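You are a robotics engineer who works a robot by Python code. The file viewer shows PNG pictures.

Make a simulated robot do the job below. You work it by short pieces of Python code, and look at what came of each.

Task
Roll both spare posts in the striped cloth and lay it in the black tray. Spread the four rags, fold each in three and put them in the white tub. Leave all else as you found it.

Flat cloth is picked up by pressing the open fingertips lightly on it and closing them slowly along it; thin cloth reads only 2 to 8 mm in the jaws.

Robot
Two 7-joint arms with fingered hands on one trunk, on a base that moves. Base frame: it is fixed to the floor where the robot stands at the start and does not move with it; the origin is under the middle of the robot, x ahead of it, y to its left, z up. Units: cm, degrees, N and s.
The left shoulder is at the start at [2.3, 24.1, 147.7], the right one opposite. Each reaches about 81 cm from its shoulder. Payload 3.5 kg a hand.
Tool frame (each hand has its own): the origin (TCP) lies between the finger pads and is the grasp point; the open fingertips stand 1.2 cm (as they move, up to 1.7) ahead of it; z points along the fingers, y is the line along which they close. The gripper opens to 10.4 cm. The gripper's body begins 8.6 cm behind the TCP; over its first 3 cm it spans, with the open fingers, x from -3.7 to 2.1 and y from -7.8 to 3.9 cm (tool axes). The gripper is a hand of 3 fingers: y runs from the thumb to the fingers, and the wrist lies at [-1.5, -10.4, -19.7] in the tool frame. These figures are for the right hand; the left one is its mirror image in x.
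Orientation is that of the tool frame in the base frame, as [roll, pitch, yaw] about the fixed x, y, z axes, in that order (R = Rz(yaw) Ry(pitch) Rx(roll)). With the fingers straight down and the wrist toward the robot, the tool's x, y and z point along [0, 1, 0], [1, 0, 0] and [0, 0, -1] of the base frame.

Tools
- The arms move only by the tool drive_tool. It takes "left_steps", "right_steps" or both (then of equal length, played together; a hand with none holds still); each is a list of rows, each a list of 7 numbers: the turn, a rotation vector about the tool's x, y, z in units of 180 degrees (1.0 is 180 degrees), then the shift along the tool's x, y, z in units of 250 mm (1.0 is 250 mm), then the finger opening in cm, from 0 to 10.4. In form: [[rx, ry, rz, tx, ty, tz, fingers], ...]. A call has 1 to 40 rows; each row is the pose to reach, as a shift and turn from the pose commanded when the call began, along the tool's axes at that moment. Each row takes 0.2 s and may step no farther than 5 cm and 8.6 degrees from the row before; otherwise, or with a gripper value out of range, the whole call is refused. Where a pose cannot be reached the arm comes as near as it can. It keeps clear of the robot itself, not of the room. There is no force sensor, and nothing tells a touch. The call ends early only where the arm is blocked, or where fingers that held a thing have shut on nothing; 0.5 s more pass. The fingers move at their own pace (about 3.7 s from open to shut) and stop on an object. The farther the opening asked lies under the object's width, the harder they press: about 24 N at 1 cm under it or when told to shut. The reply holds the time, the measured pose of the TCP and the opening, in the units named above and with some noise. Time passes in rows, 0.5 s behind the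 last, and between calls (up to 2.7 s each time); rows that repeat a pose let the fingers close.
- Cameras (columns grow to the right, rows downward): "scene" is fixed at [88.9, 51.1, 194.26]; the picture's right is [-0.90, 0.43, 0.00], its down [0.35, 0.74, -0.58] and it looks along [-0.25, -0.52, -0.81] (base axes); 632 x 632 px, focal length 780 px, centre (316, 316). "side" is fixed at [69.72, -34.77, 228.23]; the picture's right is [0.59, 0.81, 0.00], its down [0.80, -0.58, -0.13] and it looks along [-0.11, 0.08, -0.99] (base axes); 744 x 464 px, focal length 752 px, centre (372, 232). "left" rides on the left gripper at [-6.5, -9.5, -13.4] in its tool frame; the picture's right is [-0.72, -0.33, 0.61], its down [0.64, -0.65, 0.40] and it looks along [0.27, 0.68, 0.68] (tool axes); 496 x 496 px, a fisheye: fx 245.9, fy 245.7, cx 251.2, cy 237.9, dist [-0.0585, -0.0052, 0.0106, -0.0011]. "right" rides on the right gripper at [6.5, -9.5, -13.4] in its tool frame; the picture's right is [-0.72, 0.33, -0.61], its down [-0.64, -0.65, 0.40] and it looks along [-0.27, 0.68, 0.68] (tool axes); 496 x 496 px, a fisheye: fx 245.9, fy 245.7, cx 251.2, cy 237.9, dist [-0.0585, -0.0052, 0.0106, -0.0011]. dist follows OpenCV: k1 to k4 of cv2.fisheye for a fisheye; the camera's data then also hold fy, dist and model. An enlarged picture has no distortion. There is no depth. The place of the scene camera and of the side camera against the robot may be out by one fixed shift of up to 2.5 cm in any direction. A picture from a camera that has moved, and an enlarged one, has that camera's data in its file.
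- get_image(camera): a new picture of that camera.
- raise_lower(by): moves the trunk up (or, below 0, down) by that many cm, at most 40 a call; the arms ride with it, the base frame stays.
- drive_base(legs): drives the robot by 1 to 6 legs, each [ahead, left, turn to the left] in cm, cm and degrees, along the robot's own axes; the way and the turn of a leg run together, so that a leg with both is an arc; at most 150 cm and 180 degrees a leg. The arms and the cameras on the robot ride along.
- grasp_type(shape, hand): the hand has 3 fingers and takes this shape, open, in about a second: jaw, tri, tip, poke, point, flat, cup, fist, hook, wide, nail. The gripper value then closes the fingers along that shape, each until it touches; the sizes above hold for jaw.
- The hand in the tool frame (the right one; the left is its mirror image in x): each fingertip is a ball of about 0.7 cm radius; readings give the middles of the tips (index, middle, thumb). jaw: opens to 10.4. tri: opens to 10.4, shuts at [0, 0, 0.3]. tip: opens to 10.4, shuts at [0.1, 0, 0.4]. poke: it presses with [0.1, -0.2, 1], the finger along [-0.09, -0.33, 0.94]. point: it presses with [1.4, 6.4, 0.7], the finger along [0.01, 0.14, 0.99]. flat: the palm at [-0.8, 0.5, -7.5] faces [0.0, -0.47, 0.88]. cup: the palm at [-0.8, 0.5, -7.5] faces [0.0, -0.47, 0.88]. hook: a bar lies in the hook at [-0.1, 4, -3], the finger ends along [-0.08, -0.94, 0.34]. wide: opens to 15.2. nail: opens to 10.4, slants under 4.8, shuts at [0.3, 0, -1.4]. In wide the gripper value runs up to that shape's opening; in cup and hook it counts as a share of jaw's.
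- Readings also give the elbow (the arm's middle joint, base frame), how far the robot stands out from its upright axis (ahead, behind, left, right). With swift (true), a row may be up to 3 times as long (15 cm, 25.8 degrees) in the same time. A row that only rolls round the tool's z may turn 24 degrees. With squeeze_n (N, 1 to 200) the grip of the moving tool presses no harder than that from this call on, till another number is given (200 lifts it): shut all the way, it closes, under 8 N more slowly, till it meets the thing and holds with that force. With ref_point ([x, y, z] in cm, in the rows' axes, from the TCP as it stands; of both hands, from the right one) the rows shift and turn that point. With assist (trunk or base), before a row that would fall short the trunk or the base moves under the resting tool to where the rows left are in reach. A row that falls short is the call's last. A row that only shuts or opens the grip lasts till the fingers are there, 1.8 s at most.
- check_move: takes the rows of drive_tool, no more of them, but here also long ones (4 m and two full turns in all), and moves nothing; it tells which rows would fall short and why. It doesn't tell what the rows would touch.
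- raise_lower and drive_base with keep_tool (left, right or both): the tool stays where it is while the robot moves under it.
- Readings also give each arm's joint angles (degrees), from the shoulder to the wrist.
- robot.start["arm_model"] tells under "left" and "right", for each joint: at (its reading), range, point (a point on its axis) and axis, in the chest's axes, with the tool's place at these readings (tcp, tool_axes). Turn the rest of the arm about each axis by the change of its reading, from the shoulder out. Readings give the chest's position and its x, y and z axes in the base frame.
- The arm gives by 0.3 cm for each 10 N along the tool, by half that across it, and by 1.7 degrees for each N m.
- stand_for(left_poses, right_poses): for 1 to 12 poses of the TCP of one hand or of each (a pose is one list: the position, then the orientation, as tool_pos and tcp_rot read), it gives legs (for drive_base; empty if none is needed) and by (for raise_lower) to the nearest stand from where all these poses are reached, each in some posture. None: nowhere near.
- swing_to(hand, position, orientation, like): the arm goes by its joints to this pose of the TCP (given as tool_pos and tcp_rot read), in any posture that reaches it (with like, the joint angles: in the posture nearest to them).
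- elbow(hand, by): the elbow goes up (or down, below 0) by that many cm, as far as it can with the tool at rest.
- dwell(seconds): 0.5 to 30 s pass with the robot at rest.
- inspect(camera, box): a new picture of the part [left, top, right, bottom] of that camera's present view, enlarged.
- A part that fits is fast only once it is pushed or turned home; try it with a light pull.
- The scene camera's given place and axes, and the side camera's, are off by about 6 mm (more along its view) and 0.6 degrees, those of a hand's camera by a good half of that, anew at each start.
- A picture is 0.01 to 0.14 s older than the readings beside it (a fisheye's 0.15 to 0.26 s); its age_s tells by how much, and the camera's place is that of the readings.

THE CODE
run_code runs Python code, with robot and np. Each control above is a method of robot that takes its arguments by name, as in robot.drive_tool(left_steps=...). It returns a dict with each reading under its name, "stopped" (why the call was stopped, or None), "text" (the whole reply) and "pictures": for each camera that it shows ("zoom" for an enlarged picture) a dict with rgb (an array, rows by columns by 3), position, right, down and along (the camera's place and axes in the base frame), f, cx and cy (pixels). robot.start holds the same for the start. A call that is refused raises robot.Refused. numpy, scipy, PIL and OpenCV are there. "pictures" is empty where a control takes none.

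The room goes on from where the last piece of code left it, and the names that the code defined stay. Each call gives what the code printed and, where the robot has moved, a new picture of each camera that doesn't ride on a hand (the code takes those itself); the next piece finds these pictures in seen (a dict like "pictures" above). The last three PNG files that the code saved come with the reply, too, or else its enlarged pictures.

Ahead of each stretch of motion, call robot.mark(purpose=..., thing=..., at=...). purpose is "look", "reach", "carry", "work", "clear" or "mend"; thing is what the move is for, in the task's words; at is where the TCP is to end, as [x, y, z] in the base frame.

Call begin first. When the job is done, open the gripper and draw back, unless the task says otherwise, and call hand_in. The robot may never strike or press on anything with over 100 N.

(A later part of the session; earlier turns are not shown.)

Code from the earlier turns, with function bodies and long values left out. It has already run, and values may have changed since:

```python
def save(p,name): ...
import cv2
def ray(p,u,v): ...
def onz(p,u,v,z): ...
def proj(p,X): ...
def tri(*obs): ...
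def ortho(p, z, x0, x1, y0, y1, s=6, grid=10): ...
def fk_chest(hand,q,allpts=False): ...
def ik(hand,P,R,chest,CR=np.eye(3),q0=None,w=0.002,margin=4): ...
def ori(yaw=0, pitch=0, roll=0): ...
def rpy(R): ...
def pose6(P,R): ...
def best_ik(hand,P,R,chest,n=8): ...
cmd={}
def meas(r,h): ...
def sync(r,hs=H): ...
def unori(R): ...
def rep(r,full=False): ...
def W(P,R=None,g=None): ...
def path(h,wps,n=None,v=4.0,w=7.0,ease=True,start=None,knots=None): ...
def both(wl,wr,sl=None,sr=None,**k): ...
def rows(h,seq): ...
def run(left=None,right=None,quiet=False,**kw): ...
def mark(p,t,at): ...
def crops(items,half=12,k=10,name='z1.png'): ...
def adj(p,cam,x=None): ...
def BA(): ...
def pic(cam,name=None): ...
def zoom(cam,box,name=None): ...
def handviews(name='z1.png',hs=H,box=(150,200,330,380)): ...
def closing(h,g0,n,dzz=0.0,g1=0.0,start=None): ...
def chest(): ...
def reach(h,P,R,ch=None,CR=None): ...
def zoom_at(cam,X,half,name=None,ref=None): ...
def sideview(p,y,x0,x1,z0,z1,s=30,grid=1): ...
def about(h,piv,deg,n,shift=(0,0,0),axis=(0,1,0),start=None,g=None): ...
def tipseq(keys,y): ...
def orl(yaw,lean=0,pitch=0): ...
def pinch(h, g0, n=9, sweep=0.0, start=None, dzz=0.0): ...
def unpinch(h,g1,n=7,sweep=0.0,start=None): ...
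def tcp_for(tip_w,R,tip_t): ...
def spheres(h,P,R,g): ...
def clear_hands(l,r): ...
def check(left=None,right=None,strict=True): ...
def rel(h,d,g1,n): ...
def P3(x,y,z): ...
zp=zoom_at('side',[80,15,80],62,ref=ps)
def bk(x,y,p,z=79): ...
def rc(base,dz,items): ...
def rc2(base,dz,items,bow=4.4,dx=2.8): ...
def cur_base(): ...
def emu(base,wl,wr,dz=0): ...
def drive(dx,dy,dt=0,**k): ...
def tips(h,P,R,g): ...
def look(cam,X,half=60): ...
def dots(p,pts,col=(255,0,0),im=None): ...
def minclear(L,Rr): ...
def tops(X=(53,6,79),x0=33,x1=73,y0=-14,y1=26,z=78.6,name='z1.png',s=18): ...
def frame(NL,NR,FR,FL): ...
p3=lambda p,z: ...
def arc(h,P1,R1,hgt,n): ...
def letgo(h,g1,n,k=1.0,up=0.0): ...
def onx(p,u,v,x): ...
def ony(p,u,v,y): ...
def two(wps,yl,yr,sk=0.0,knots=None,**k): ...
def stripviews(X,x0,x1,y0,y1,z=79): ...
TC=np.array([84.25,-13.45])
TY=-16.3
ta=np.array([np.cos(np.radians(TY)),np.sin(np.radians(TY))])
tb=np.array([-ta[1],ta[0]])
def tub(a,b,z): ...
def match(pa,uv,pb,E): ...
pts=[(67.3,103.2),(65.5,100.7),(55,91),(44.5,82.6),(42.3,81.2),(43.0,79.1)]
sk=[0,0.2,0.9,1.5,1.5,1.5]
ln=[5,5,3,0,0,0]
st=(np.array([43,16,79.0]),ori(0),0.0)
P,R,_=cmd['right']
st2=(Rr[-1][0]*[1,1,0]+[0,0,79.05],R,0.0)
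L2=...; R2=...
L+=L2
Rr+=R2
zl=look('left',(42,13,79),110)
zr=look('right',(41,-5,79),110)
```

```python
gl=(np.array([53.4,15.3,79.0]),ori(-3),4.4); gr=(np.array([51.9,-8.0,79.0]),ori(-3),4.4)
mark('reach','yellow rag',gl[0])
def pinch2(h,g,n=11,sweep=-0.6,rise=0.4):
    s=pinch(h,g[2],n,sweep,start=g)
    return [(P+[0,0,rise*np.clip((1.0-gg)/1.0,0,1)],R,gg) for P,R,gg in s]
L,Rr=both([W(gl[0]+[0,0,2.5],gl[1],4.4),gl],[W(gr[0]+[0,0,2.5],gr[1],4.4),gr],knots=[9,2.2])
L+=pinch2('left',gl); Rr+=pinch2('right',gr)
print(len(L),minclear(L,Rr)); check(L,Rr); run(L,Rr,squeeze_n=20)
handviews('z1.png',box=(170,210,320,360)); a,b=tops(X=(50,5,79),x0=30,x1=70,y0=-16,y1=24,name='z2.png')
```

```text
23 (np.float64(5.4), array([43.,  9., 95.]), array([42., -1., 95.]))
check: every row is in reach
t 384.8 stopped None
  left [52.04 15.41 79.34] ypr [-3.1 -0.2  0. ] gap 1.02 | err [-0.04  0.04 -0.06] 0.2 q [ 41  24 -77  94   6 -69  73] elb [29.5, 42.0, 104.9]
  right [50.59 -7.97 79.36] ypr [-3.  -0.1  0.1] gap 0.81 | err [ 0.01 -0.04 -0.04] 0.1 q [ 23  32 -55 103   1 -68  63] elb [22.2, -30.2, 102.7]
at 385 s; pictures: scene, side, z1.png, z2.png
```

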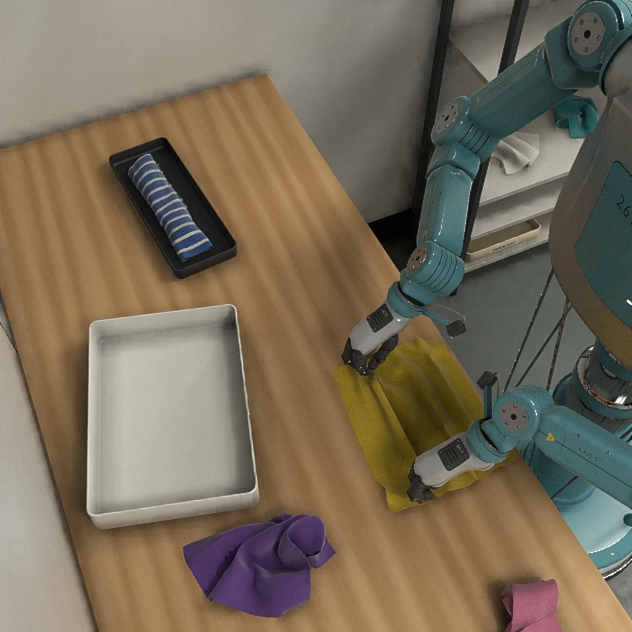

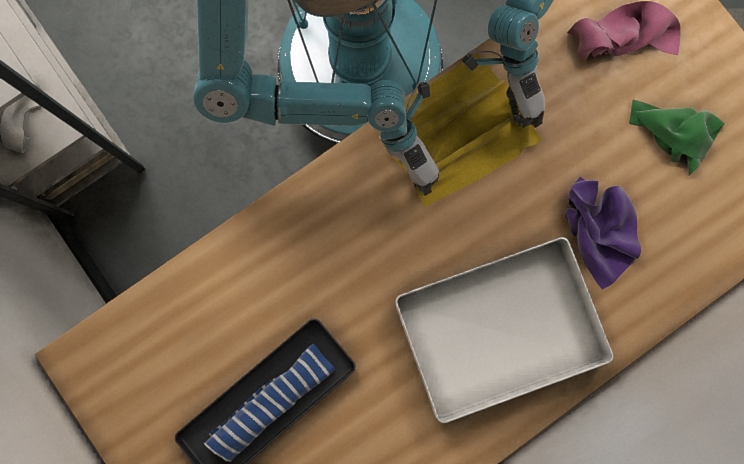

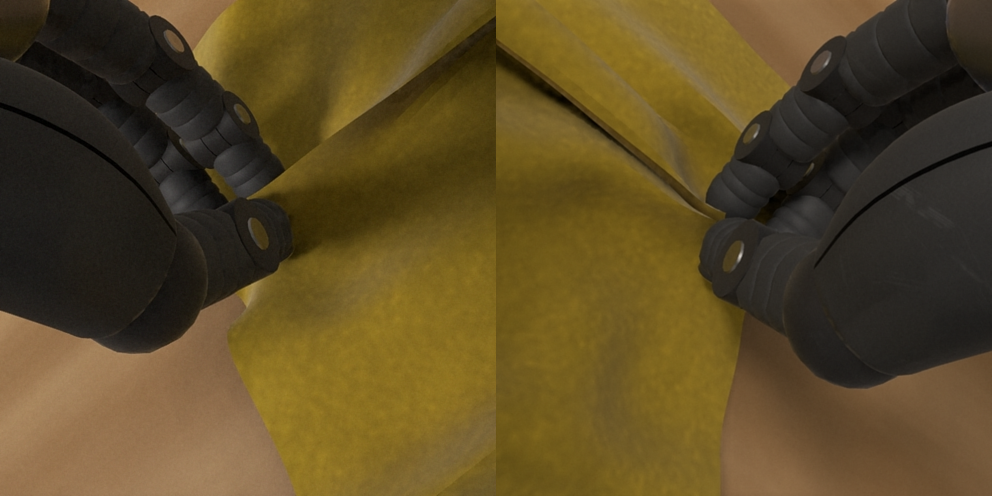

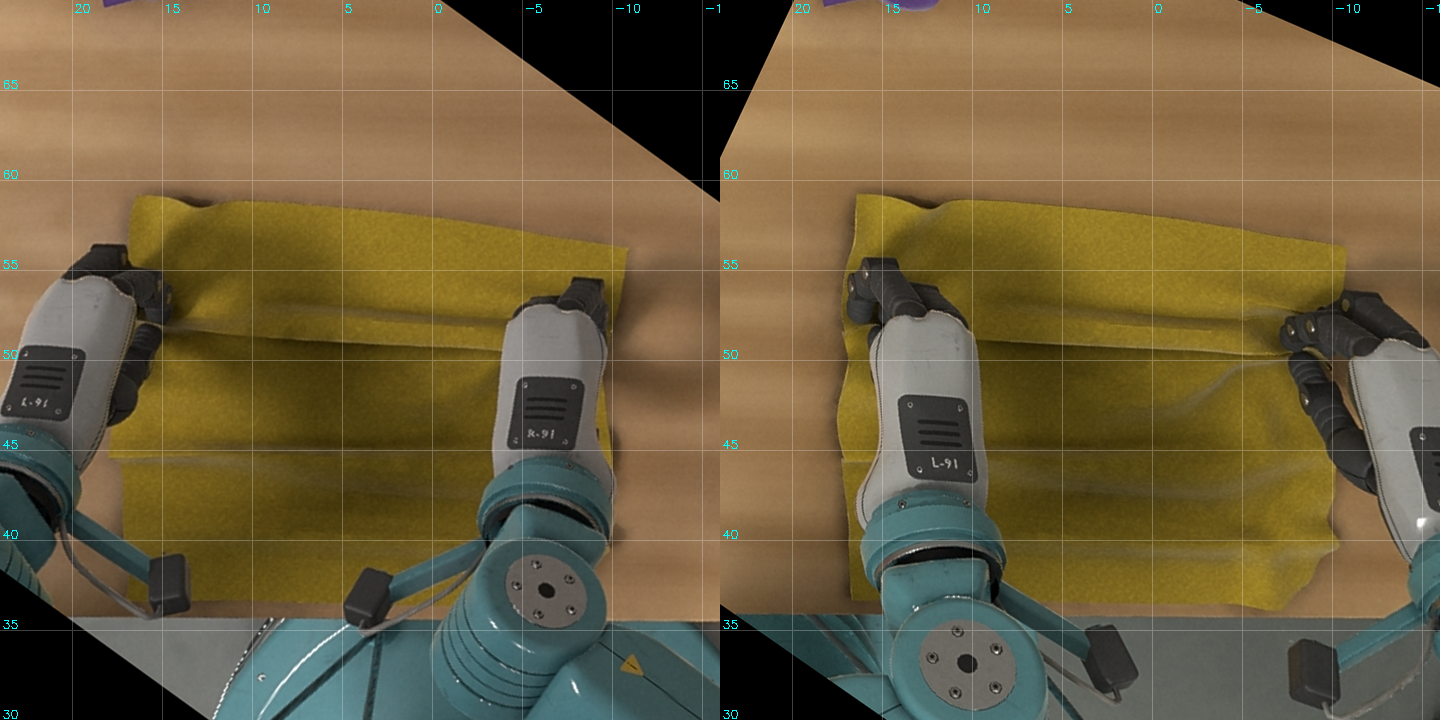

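```python
mark('carry','yellow rag',tub(-1,11.7,80.5))
L,Rr=both([W((52.3,15.4,92),ori(-3,6),0),W((55,15.5,111),ori(-5,18))],[W((50.8,-8.0,92),ori(-3,6),0),W((52.9,-7.85,111),ori(-5,18))],knots=[4,6])
check(L,Rr); run(L,Rr)
b=cur_base(); print(b)
def drive_to(x,y,th,**k):
    b=cur_base(); h0=np.radians(b[2]); d=np.array([x-b[0],y-b[1]])
    dt=th-b[2]; 
    # leg is an arc: straight-line displacement = chord
    hm=h0+np.radians(dt)/2; s=1.0 if abs(dt)<1e-3 else (np.radians(dt)/2)/np.sin(np.radians(dt)/2)
    v=np.array([[np.cos(hm),np.sin(hm)],[-np.sin(hm),np.cos(hm)]])@d*s
    return drive(float(v[0]),float(v[1]),float(dt),**k)
r=drive_to(17.5,-8,-8)
r=robot.raise_lower(by=-8); sync(r); rep(r); print(r['chest position'],r['chest axes'],r['robot x, y, heading'])
```

```text
check: every row is in reach
t 387.3 stopped None
  left [ 55.05  15.57 110.99] ypr [-5.  17.8  0.1] gap 0.62 | err [ 0.05  0.07 -0.01] 0.2 q [  65   27  -61  128   20 -102   66] elb [36.9, 43.7, 114.8]
  right [ 52.88  -7.85 111.02] ypr [-4.8 17.7  0. ] gap 0.49 | err [-0.02  0.    0.02] 0.4 q [  48   30  -42  138   11 -112   55] elb [32.2, -29.4, 109.2]
[ 7.05  8.11 -0.  ]
t 389.6 stopped None
  left [ 65.63  -7.08 110.95] ypr [-12.8  17.8   0.1] gap 0.62 | err [0. 0. 0.] 0.0 q [  65   27  -61  128   20 -102   66] elb [51.5, 23.2, 114.8]
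  right [ 60.33 -29.95 111.  ] ypr [-12.7  17.8  -0. ] gap 0.49 | err [0. 0. 0.] 0.0 q [  48   30  -42  138   11 -112   55] elb [36.9, -48.6, 109.2]
[17.27, -8.1, -7.8]
t 391.4 stopped None
  left [ 65.6   -7.16 103.07] ypr [-12.8  17.7  -0.1] gap 0.62 | err [0. 0. 0.] 0.0 q [  49   14  -43  133    4 -110   43] elb [49.0, 17.1, 98.4]
  right [ 60.29 -30.   103.07] ypr [-12.7  17.9   0.1] gap 0.49 | err [0. 0. 0.] 0.0 q [  51   31  -44  143   12 -115   58] elb [38.8, -49.2, 101.2]
[22.07, -8.82, 119.69] [[0.982, -0.1326, -0.1344], [0.1338, 0.991, 0.0], [0.1332, -0.018, 0.9909]] [17.28, -8.12, -7.8]
at 392 s; pictures: scene, side
```

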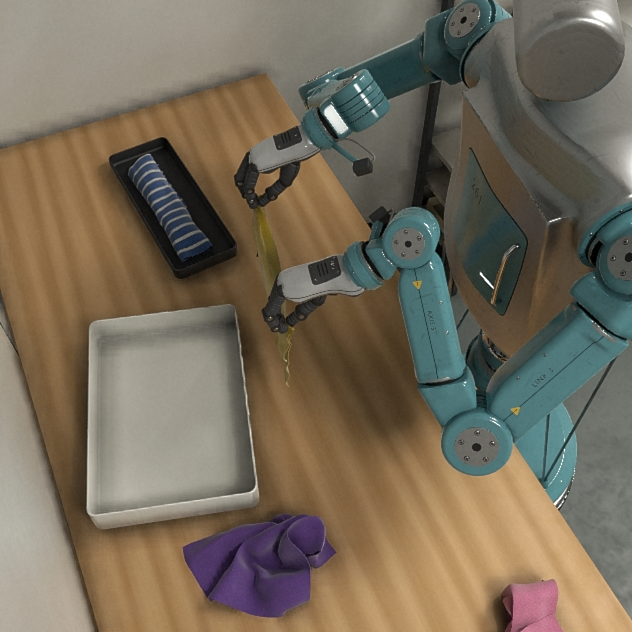

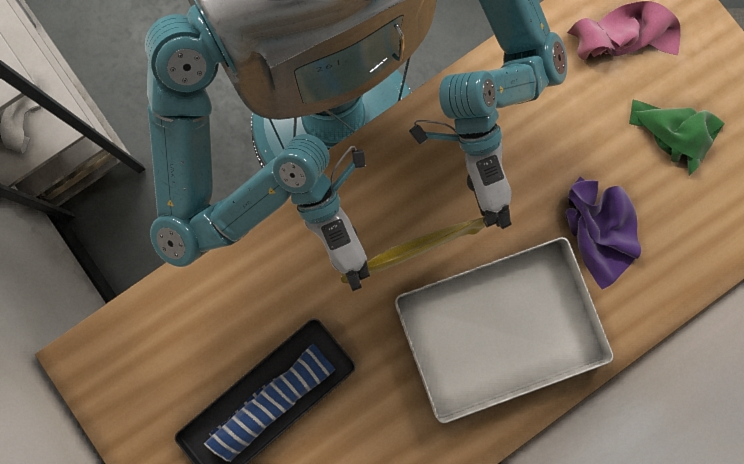

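```python
zs=zoom_at('scene',[64,-14,94],90,'z1.png'); zl=look('left',(63,-18,93),120); zr=look('right',(63,-18,93),120)
save(np.hstack([zl['rgb'],zr['rgb']]),'z2.png')
HB=11.72
def tw(wps,hb=None,b0=0.0,sk=0.0,knots=None,**k):
    hb=hb or HB
    return both([W(tub(a+sk,b0+hb,z),ori(TY,p)) for a,z,p in wps],[W(tub(a-sk,b0-hb,z),ori(TY,p)) for a,z,p in wps],knots=knots,**k)
L,Rr=tw([(-12,105,18),(-3.5,103,18),(-1.2,96,20),(8.7,88,30),(4,84.5,35),(0.3,80.6,35)])
print(len(L),minclear(L,Rr)); check(L,Rr,strict=False)
```

```text
16 (np.float64(5.2), array([ 56.,  -3., 115.]), array([ 54., -12., 115.]))
check: every row is in reach
at 393 s; pictures: scene, side, z1.png, z2.png
```

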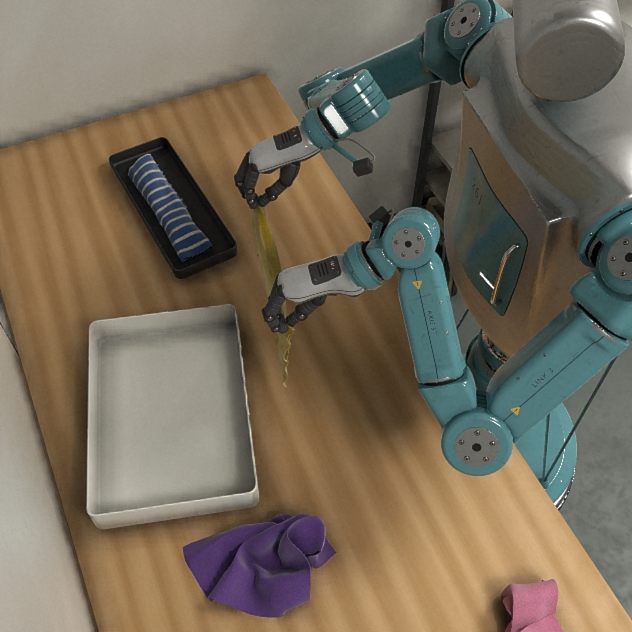

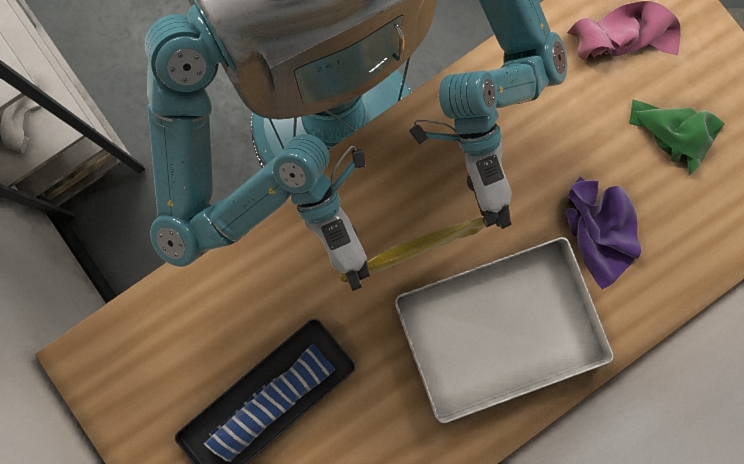

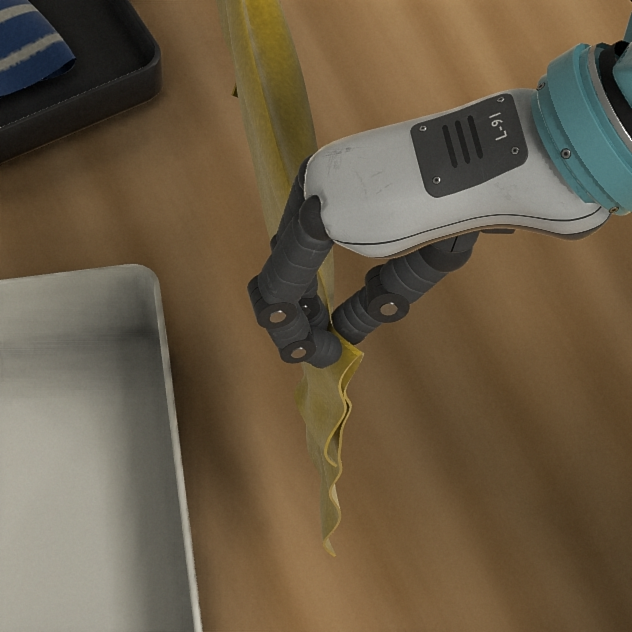

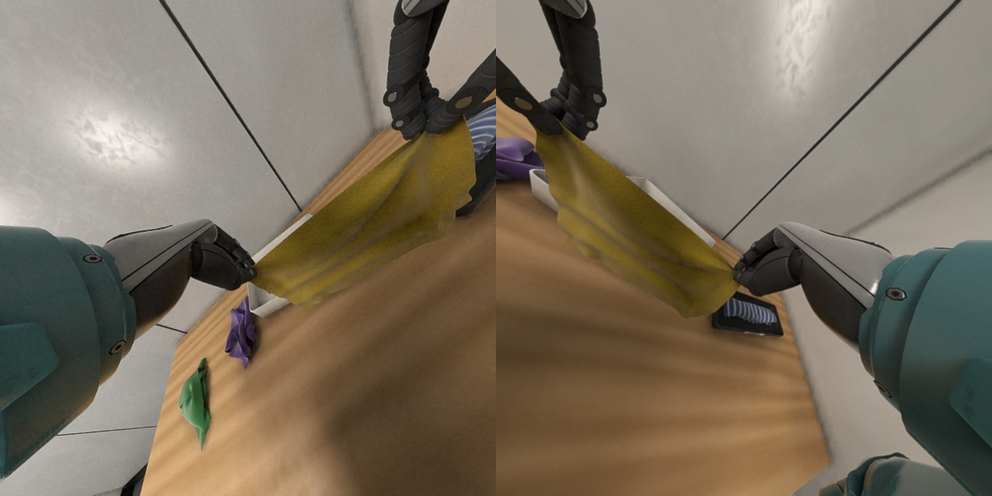

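```python
print(tri((zs,335,556),(zr,70,243)),tri((zs,335,556),(zl,300,304)))
L,Rr=tw([(-13,105.5,18),(-4,102,18),(-1.6,97,18),(0.3,94.3,20),(8.5,88.2,28),(8.1,86.6,30)],knots=[3,3,2.2,1.4,3.6,1.3])
print(len(L)); check(L,Rr); run(L,Rr)
def tubviews(z=78.8,name='z2.png'):
    ts=zoom_at('scene',[85,-13,81],125); td=zoom_at('side',[85,-13,81],100)
    ims=[]
    for p in (td,ts):
        s=20; A,B=np.meshgrid(np.arange(13,-13,-1/s),np.arange(18,-18,-1/s),indexing='ij')
        P=np.concatenate([TC+A.reshape(-1,1)*ta+B.reshape(-1,1)*tb,np.full((A.size,1),z)],1)
        uv=proj(p,P).reshape(A.shape+(2,)).astype(np.float32); im=cv2.remap(np.ascontiguousarray(p['rgb']),uv[...,0],uv[...,1],cv2.INTER_CUBIC); ov=im.copy()
        for a in range(-12,13,4): cv2.line(ov,(0,(13-a)*s),(im.shape[1],(13-a)*s),(0,0,0),1)
        for b in range(-15,16,5): cv2.line(ov,((18-b)*s,0),((18-b)*s,im.shape[0]),(0,0,0),1)
        im=cv2.addWeighted(im,0.8,ov,0.2,0)
        for a in range(-12,13,4): cv2.putText(im,str(a),(2,(13-a)*s-2),0,0.45,(255,0,0),1)
        for b in range(-15,16,5): cv2.putText(im,str(b),((18-b)*s+2,12),0,0.45,(255,0,0),1)
        ims.append(im)
    save(np.hstack(ims),name); return ts,td
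ts,td=tubviews(); save(ts,'z1.png')
save(np.hstack([look('left',tub(4,5,80),120)['rgb'],look('right',tub(4,-5,80),120)['rgb']]),'z3.png')
```

```text
(array([66.13, -7.46, 84.54]), [0.06, 0.06]) (array([66.72, -7.03, 86.07]), [0.4, 0.4])
15
check: every row is in reach
t 396.1 stopped None
  left [95.39 -4.37 86.61] ypr [-16.4  30.2   0.2] gap 0.62 | err [0.08 0.1  0.01] 0.3 q [ 58   5 -31  44   6 -23  22] elb [51.9, 12.8, 101.8]
  right [ 88.74 -26.89  86.49] ypr [-16.2  29.8  -0. ] gap 0.49 | err [ 0.    0.08 -0.11] 0.2 q [ 68   7 -76  53  -8 -52  85] elb [47.0, -37.41, 104.9]
at 397 s; pictures: scene, side, z2.png, z1.png, z3.png
```

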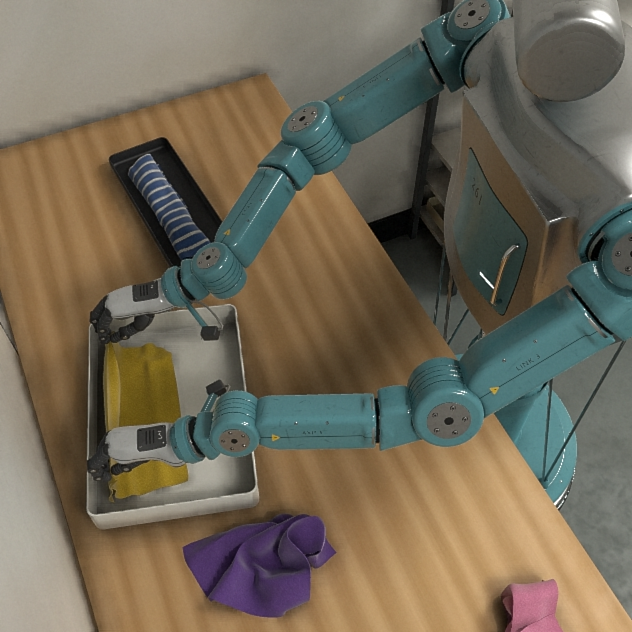

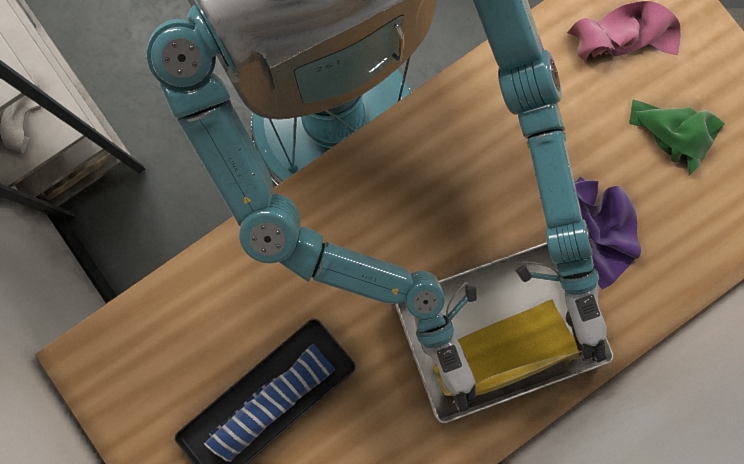

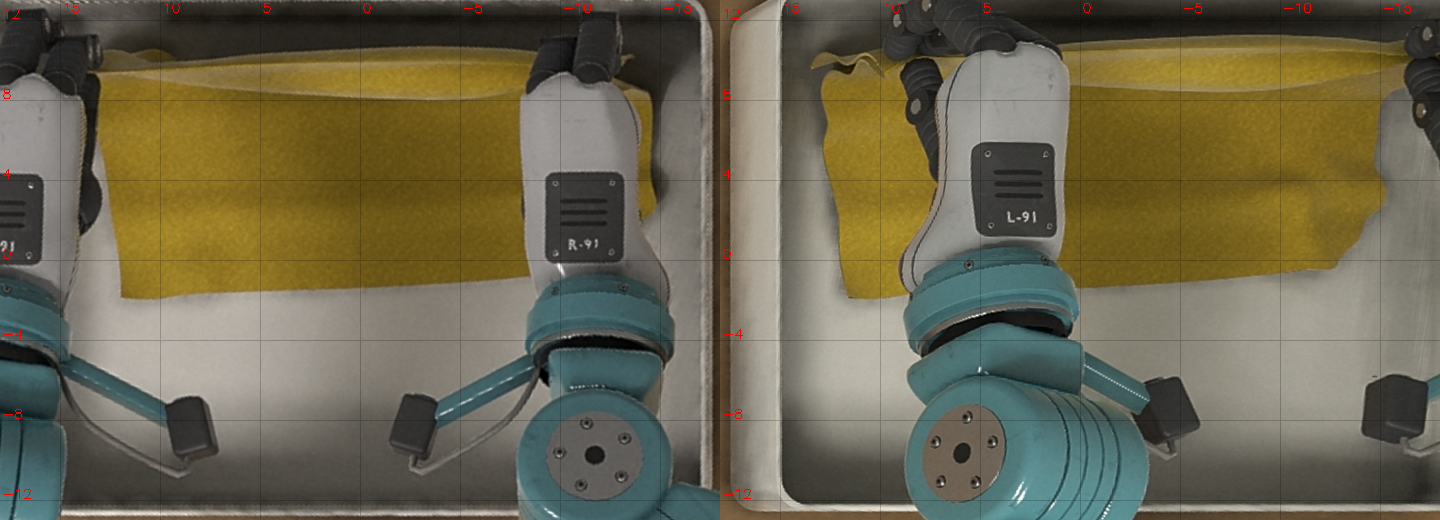

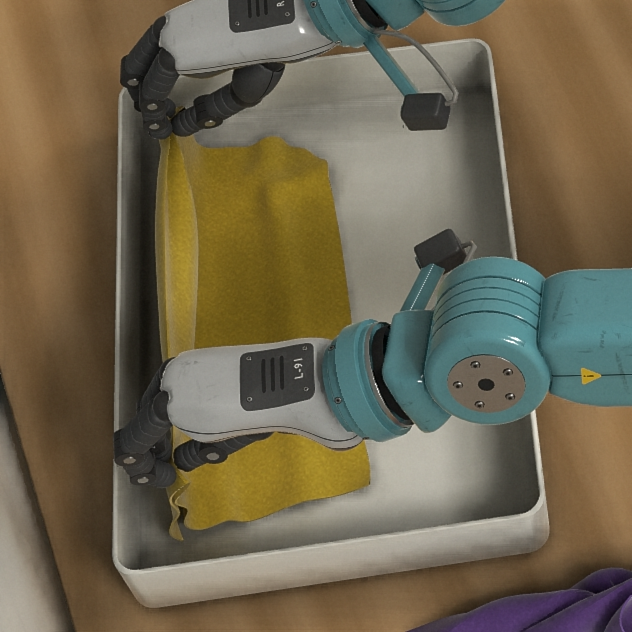

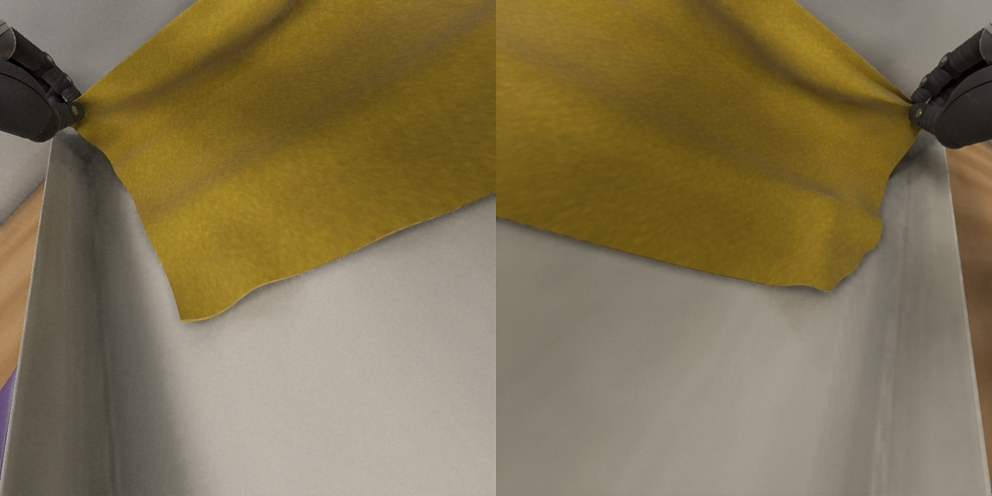

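```python
L,Rr=tw([(5.0,84.9,32),(1.7,82.6,35),(-0.1,80.7,35)],b0=-0.8,sk=-0.75,knots=[2.6,2.8,2.4])
print(len(L)); check(L,Rr); run(L,Rr)
ts,td=tubviews(79.1); save(ts,'z1.png')
save(np.hstack([look('left',tub(1,7,80),90)['rgb'],look('right',tub(1,-8,80),90)['rgb']]),'z3.png')
```

```text
8
check: every row is in reach
t 399.4 stopped None
  left [86.57 -2.52 80.66] ypr [-16.4  35.3   0.2] gap 0.62 | err [ 0.07  0.21 -0.04] 0.4 q [ 32   8 -23  70 -11 -21  28] elb [42.4, 15.9, 93.2]
  right [ 81.4  -25.57  80.58] ypr [-16.   34.7  -0.2] gap 0.49 | err [ 0.04  0.08 -0.12] 0.4 q [ 56  13 -81  68 -25 -62  98] elb [43.0, -39.9, 99.9]
at 399 s; pictures: scene, side, z2.png, z1.png, z3.png
```

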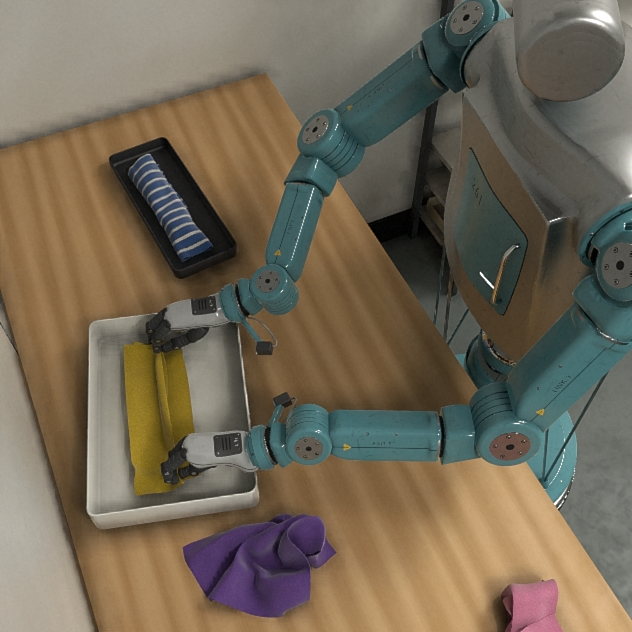

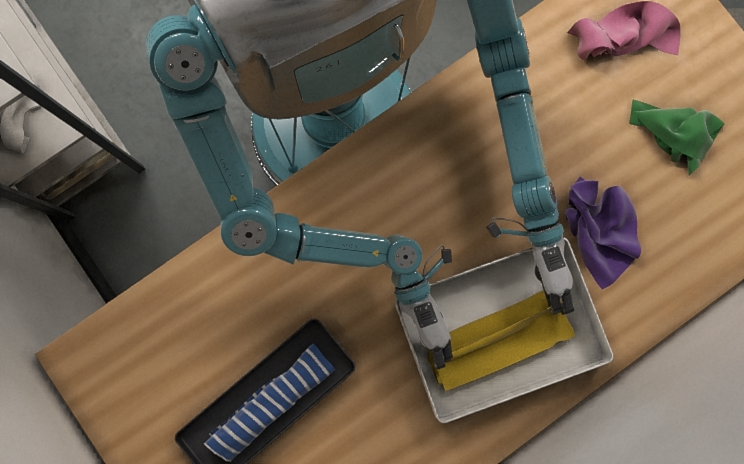

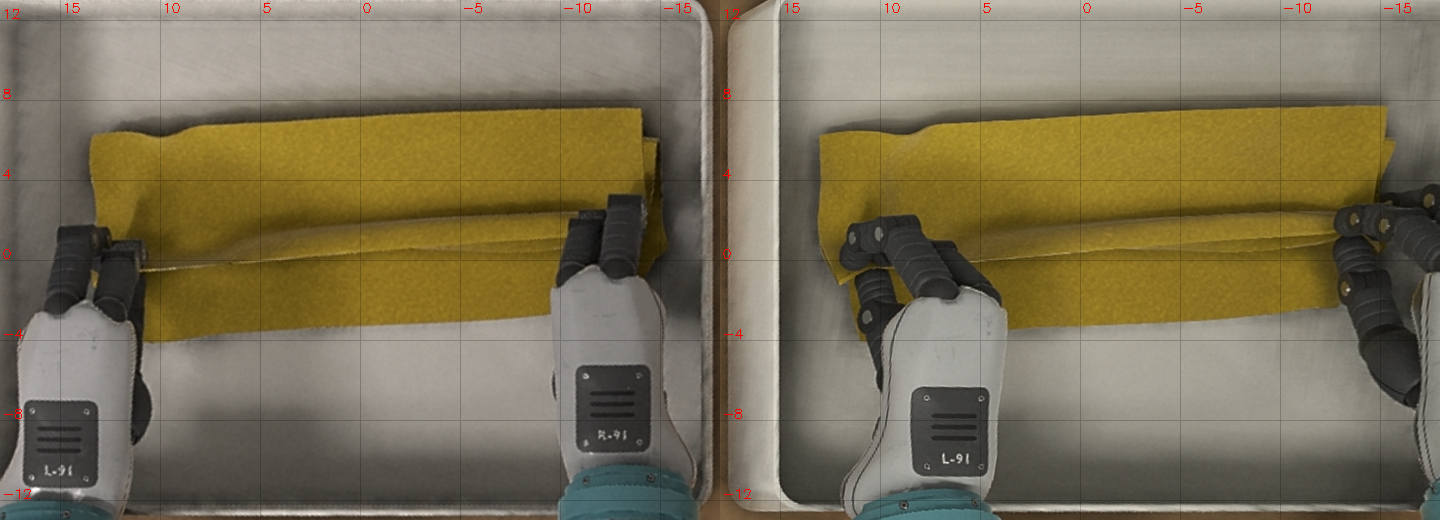

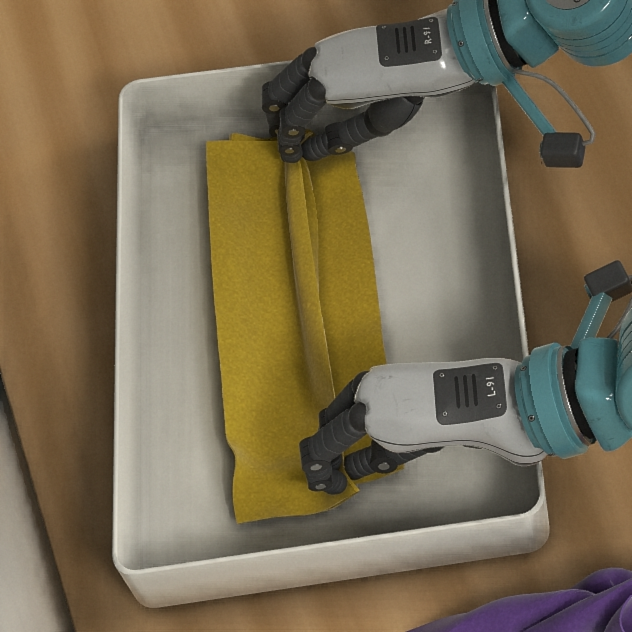

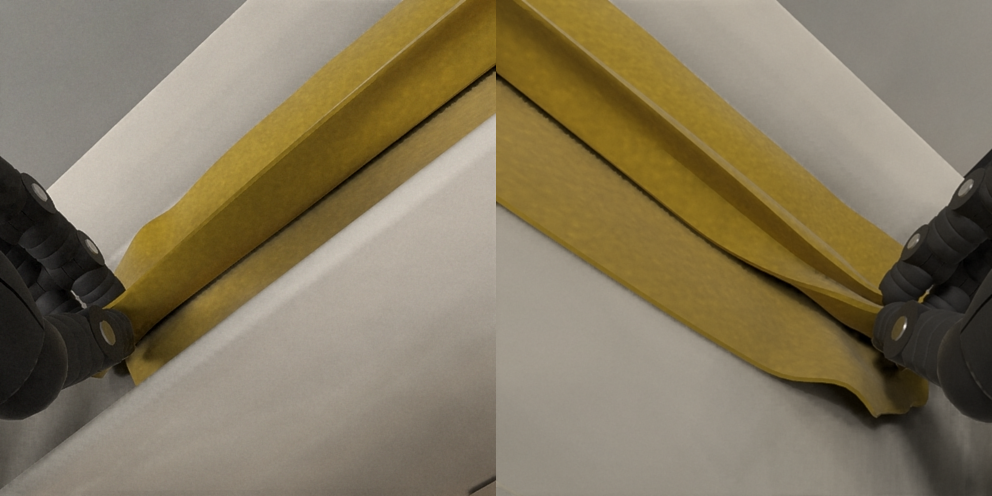

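```python
L,Rr=tw([(-1.5,79.85,39)],b0=-0.8,sk=-0.75,n=4)
S,rr=spheres('left',*L[-1]); A=(S[:,:2]-TC)@ta; print('rim clearance',(np.hypot(A+12.3,np.maximum(S[:,2]-84.7,0))-rr).min())
run(L,Rr)
mark('clear','yellow rag',tub(-2,11,88))
L=letgo('left',2.0,4,0.7); Rr=letgo('right',2.0,4,0.7)
up=np.array([-1.0*ta[0],-1.0*ta[1],0])
L2,R2=both([W(L[-1][0]+up*1.2+[0,0,1.2],ori(TY,30),2.6),W(L[-1][0]+up*2+[0,0,7],ori(TY,15),3.5)],[W(Rr[-1][0]+up*1.2+[0,0,1.2],ori(TY,30),2.6),W(Rr[-1][0]+up*2+[0,0,7],ori(TY,15),3.5)],sl=L[-1],sr=Rr[-1],knots=[2,3])
run(L+L2,Rr+R2)
ts,td=tubviews(79.1); save(ts,'z1.png')
save(np.hstack([look('left',tub(1,7,79),90)['rgb'],look('right',tub(1,-8,79),90)['rgb']]),'z3.png')
```

```text
rim clearance -0.7207897625656314
t 400.6 stopped None
  left [85.18 -2.17 79.87] ypr [-16.5  39.    0.3] gap 0.62 | err [0.02 0.17 0.02] 0.2 q [ 27   6 -19  72 -16 -15  29] elb [40.1, 15.4, 92.0]
  right [ 80.   -25.2   79.85] ypr [-16.   38.9  -0.4] gap 0.49 | err [-0.02  0.06  0.  ] 0.3 q [ 54  13 -82  69 -32 -65 103] elb [41.9, -39.8, 98.8]
t 403.0 stopped None
  left [83.74 -1.75 87.31] ypr [-16.3  14.9   0.1] gap 3.23 | err [-0.02  0.18  0.02] 0.1 q [ 43  16 -30  86  12 -61  22] elb [47.0, 19.0, 96.8]
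  right [ 78.59 -24.8   87.24] ypr [-16.1  15.   -0.1] gap 3.6 | err [-0.03  0.05 -0.05] 0.2 q [ 64  18 -72  84   8 -76  74] elb [44.9, -42.8, 103.7]
at 403 s; pictures: scene, side, z2.png, z1.png, z3.png
```

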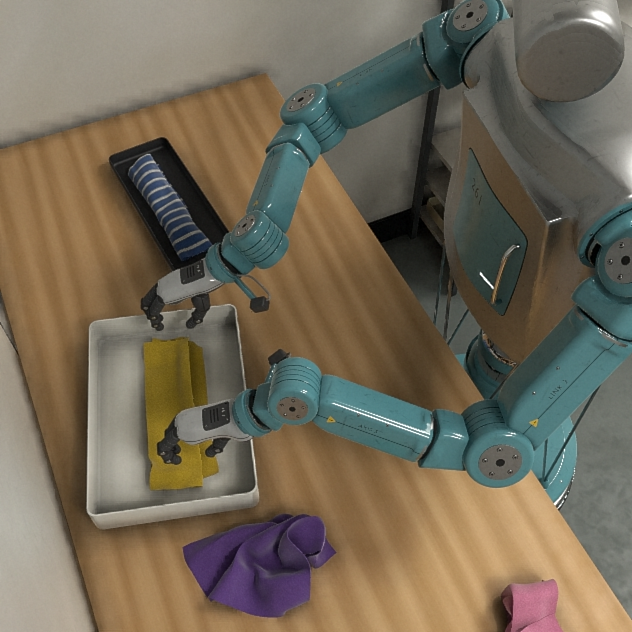

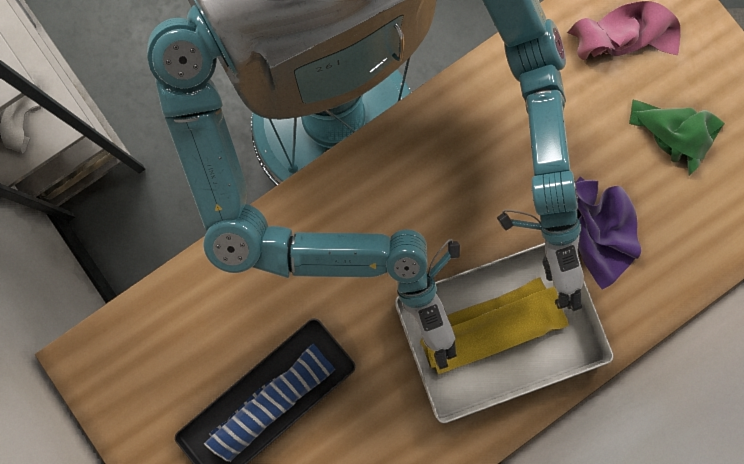

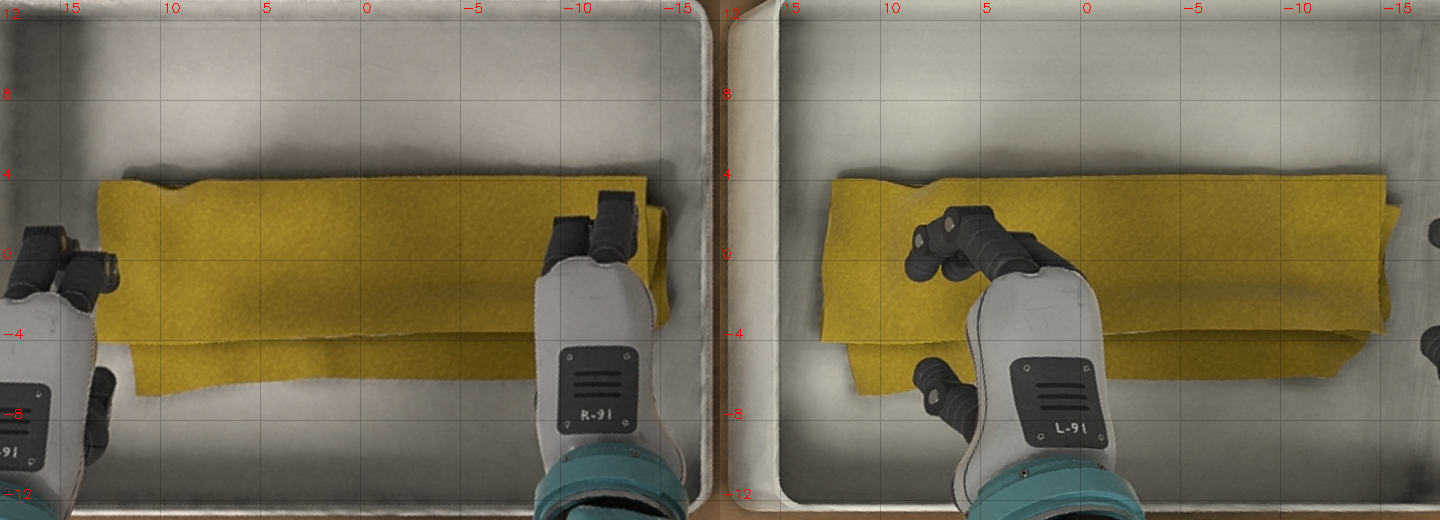

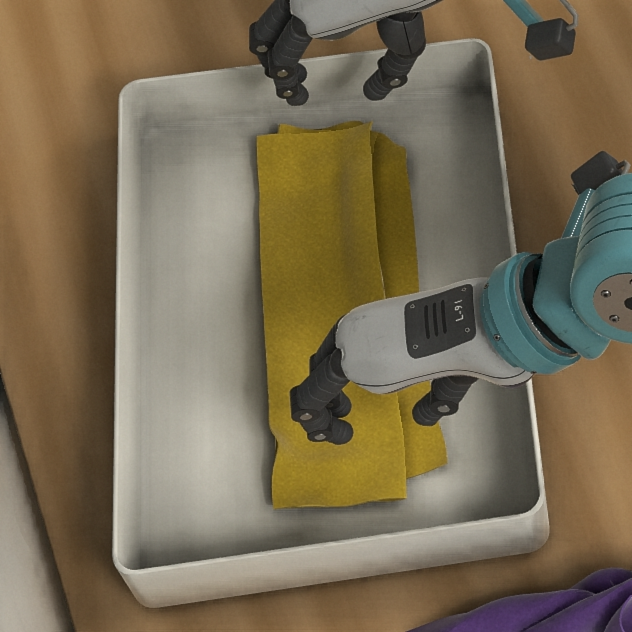

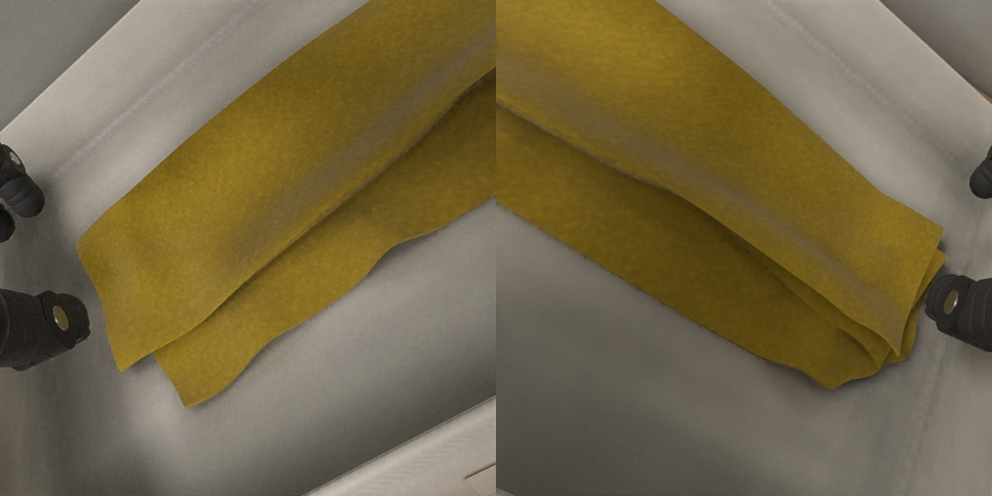

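```python
pl=look('left',(79,15,80),75); pr=look('right',(79,15,80),45)
save(np.hstack([pl['rgb'],pr['rgb']]),'z1.png')
zp2=zoom_at('scene',[74,15,81],50,'z2.png'); save(zp,'z3.png')
```

```text
at 403 s; pictures: z1.png, z2.png, z3.png
```

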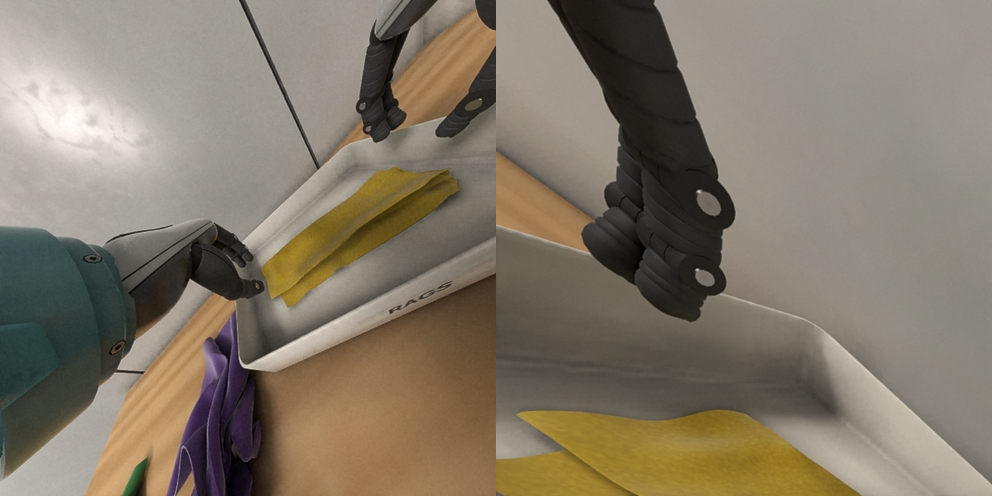

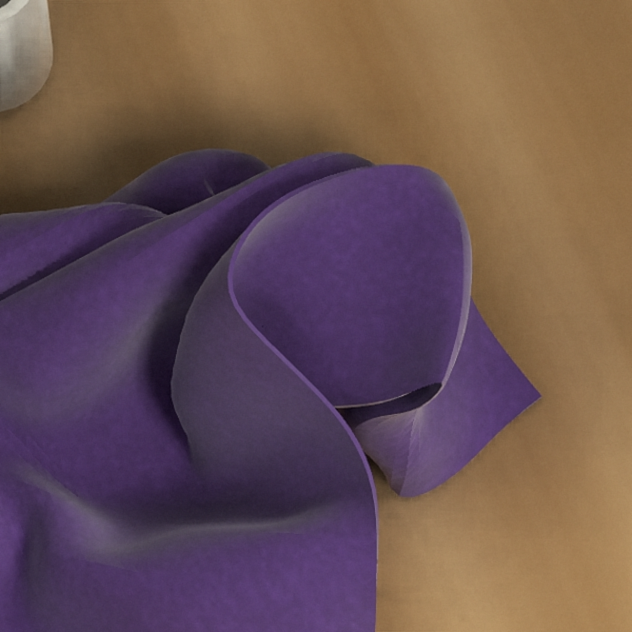

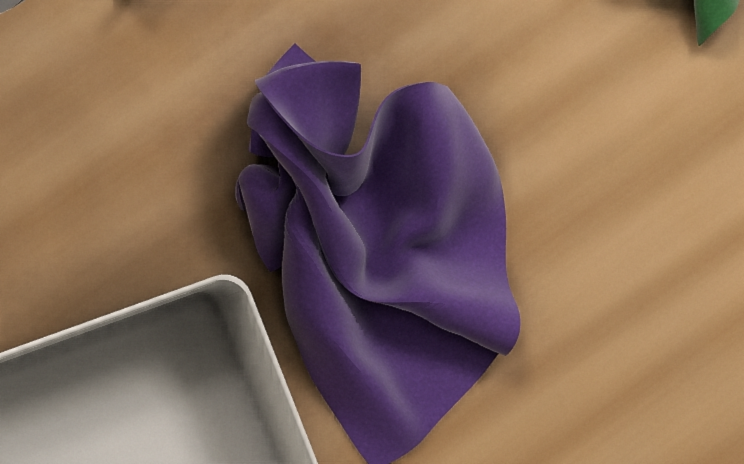

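```python
print('tip',tri((zp2,441,386),(zp,361,64)))
EA=[(361,64),(340,62),(315,62),(285,67),(265,76),(256,82),(270,105),(300,133),(325,151),(345,156),(362,148),(372,125),(385,98),(410,84),(435,83)]
for uv in [(452,355),(463,320),(469,270),(465,220),(448,182),(420,167),(370,168),(310,188),(262,218),(232,275),(255,330),(310,380),(360,450),(376,510)]:
    print('A',uv,match(zp2,uv,zp,EA[:6] if uv[0]>430 else EA[5:10] if uv[1]<280 else EA[8:]))
EB=[(361,64),(360,95),(356,125),(346,154)]
for uv in [(410,395),(375,404),(342,407)]: print('B',uv,match(zp2,uv,zp,EB))
print('P3',tri((zp2,541,397),(zp,296,43)))
```

```text
tip (array([72.49, 18.65, 83.94]), [0.01, 0.01])
A (452, 355) (array([71.93, 18.07, 83.77]), [0.0, 0.0])
A (463, 320) (array([71.3 , 17.35, 83.45]), [0.0, 0.0])
A (469, 270) (array([70.64, 16.27, 83.19]), [0.0, 0.0])
A (465, 220) (array([70.36, 15.45, 84.03]), [0.0, 0.0])
A (448, 182) (array([70.79, 15.38, 86.72]), [0.0, 0.0])
A (420, 167) (array([70.68, 13.71, 83.55]), [0.01, 0.01])
A (370, 168) (array([71.84, 13.47, 84.22]), [0.01, 0.01])
A (310, 188) (array([73.38, 13.53, 84.83]), [0.01, 0.01])
A (262, 218) (array([74.7 , 13.82, 85.15]), [0.01, 0.01])
A (232, 275) (array([75.79, 14.65, 84.88]), [0.02, 0.02])
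A (255, 330) (array([75.56, 15.24, 82.47]), [0.0, 0.0])
A (310, 380) (array([75.13, 17.4 , 84.32]), [0.0, 0.0])
A (360, 450) (array([74.7 , 19.1 , 83.64]), [0.0, 0.0])
A (376, 510) (array([74.82, 20.2 , 82.73]), [0.0, 0.0])
B (410, 395) (array([73.12, 18.35, 83.33]), [0.01, 0.01])
B (375, 404) (array([73.83, 18.01, 82.68]), [0.01, 0.01])
B (342, 407) (array([74.46, 17.58, 82.12]), [0.01, 0.01])
P3 (array([69.67, 18.39, 78.91]), [0.04, 0.04])
at 403 s; pictures: none, as the robot has not moved
```

```python
Pg=np.array([72.55,17.2,82.75]); Rg=ori(-58,24)
mark('reach','purple rag',Pg)
r=robot.raise_lower(by=7); sync(r); rep(r)
r=drive_to(8,8,0); print(r['chest position'])
L,Rr=both([W(Pg-5*Rg[:,2],Rg,3.2)],[W((58,-10,92),ori(15,0,25),4.0)])
print(len(L),minclear(L,Rr)); check(L,Rr); run(L,Rr)
p=look('left',Pg,55); save(dots(p,tips('left',Pg,Rg,3.2)),'z1.png')
```

```text
t 404.4 stopped None
  left [83.82 -1.79 94.19] ypr [-16.3  15.3  -0. ] gap 3.23 | err [0. 0. 0.] 0.0 q [ 40  10 -23  80  10 -58  14] elb [45.3, 16.2, 103.7]
  right [ 78.65 -24.82  94.09] ypr [-16.2  14.9  -0. ] gap 3.6 | err [0. 0. 0.] 0.0 q [ 44   4 -40  79 -11 -72  49] elb [39.8, -35.5, 104.7]
t 406.3 stopped None
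  left [73.15 23.38 94.23] ypr [-8.6 15.1  0.2] gap 3.23 | err [0. 0. 0.] 0.0 q [ 40   9 -23  80  10 -59  14] elb [32.7, 36.0, 103.7]
  right [71.08 -0.1  94.23] ypr [-8.5 15.   0. ] gap 3.6 | err [0. 0. 0.] 0.0 q [ 44   4 -40  79 -11 -72  49] elb [34.1, -16.0, 104.7]
[8.4, 8.35, 0.3]
[11.12, 8.12, 126.71]
8 (np.float64(8.4), array([ 58.,  19., 104.]), array([ 57.,   7., 106.]))
check: every row is in reach
t 408.7 stopped None
  left [71.48 18.91 87.3 ] ypr [-58.1  23.8  -0.1] gap 3.09 | err [ 0.01 -0.01 -0.02] 0.2 q [ 52  12 -30  40  89 -51 -77] elb [36.5, 37.2, 107.9]
  right [ 58.02 -10.02  91.99] ypr [14.9 -0.  24.8] gap 4.03 | err [ 0.02 -0.02 -0.01] 0.2 q [ 28  37 -26 100  56 -62  20] elb [25.1, -33.1, 104.6]
at 409 s; pictures: scene, side, z1.png
```

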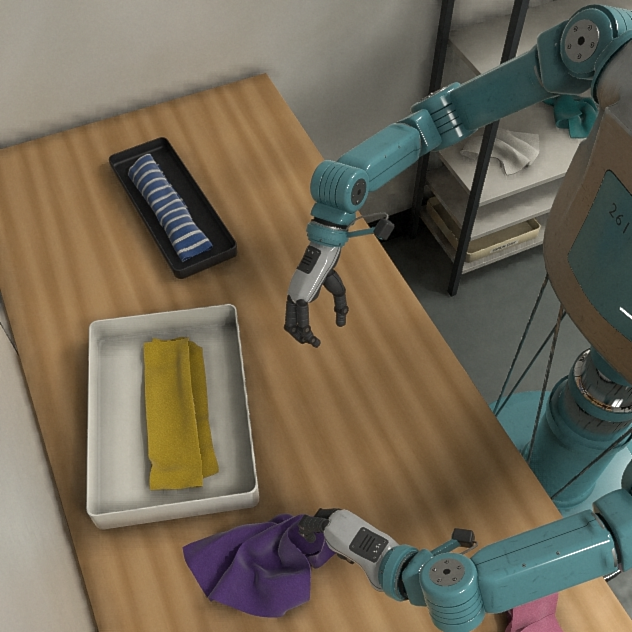

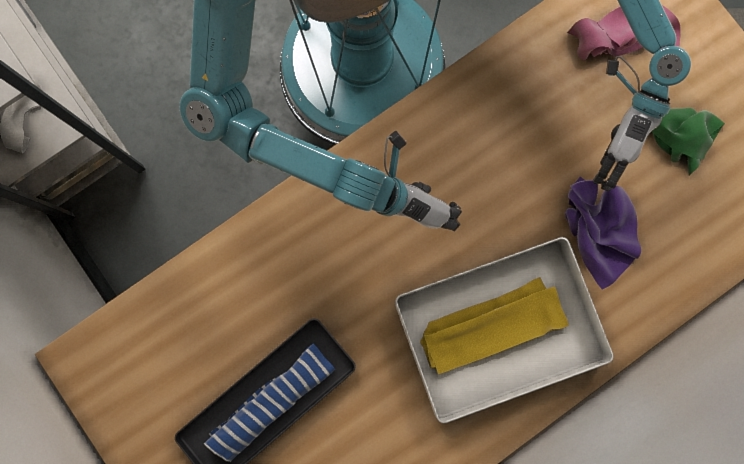

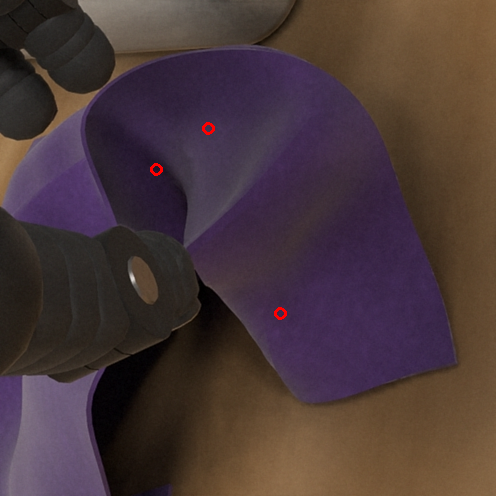

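```python
pts=[(72.49,18.65,83.94),(71.3,17.35,83.45),(70.64,16.27,83.19),(70.68,13.71,83.55),(73.38,13.53,84.83),(73.83,18.01,82.68),(69.67,18.39,78.91)]
p=look('left',(72.5,18,82.5),75); im=dots(p,pts,(0,255,0)); im=dots(p,tips('left',Pg,Rg,3.2),(255,0,0),im); save(im,'z1.png')
zp3=zoom_at('scene',[73,17,82],45,'z2.png'); zp4=zoom_at('side',[73,17,82],30,'z3.png'); print(p['position'])
```

```text
[58.44 27.43 95.76]
at 409 s; pictures: z1.png, z2.png, z3.png
```

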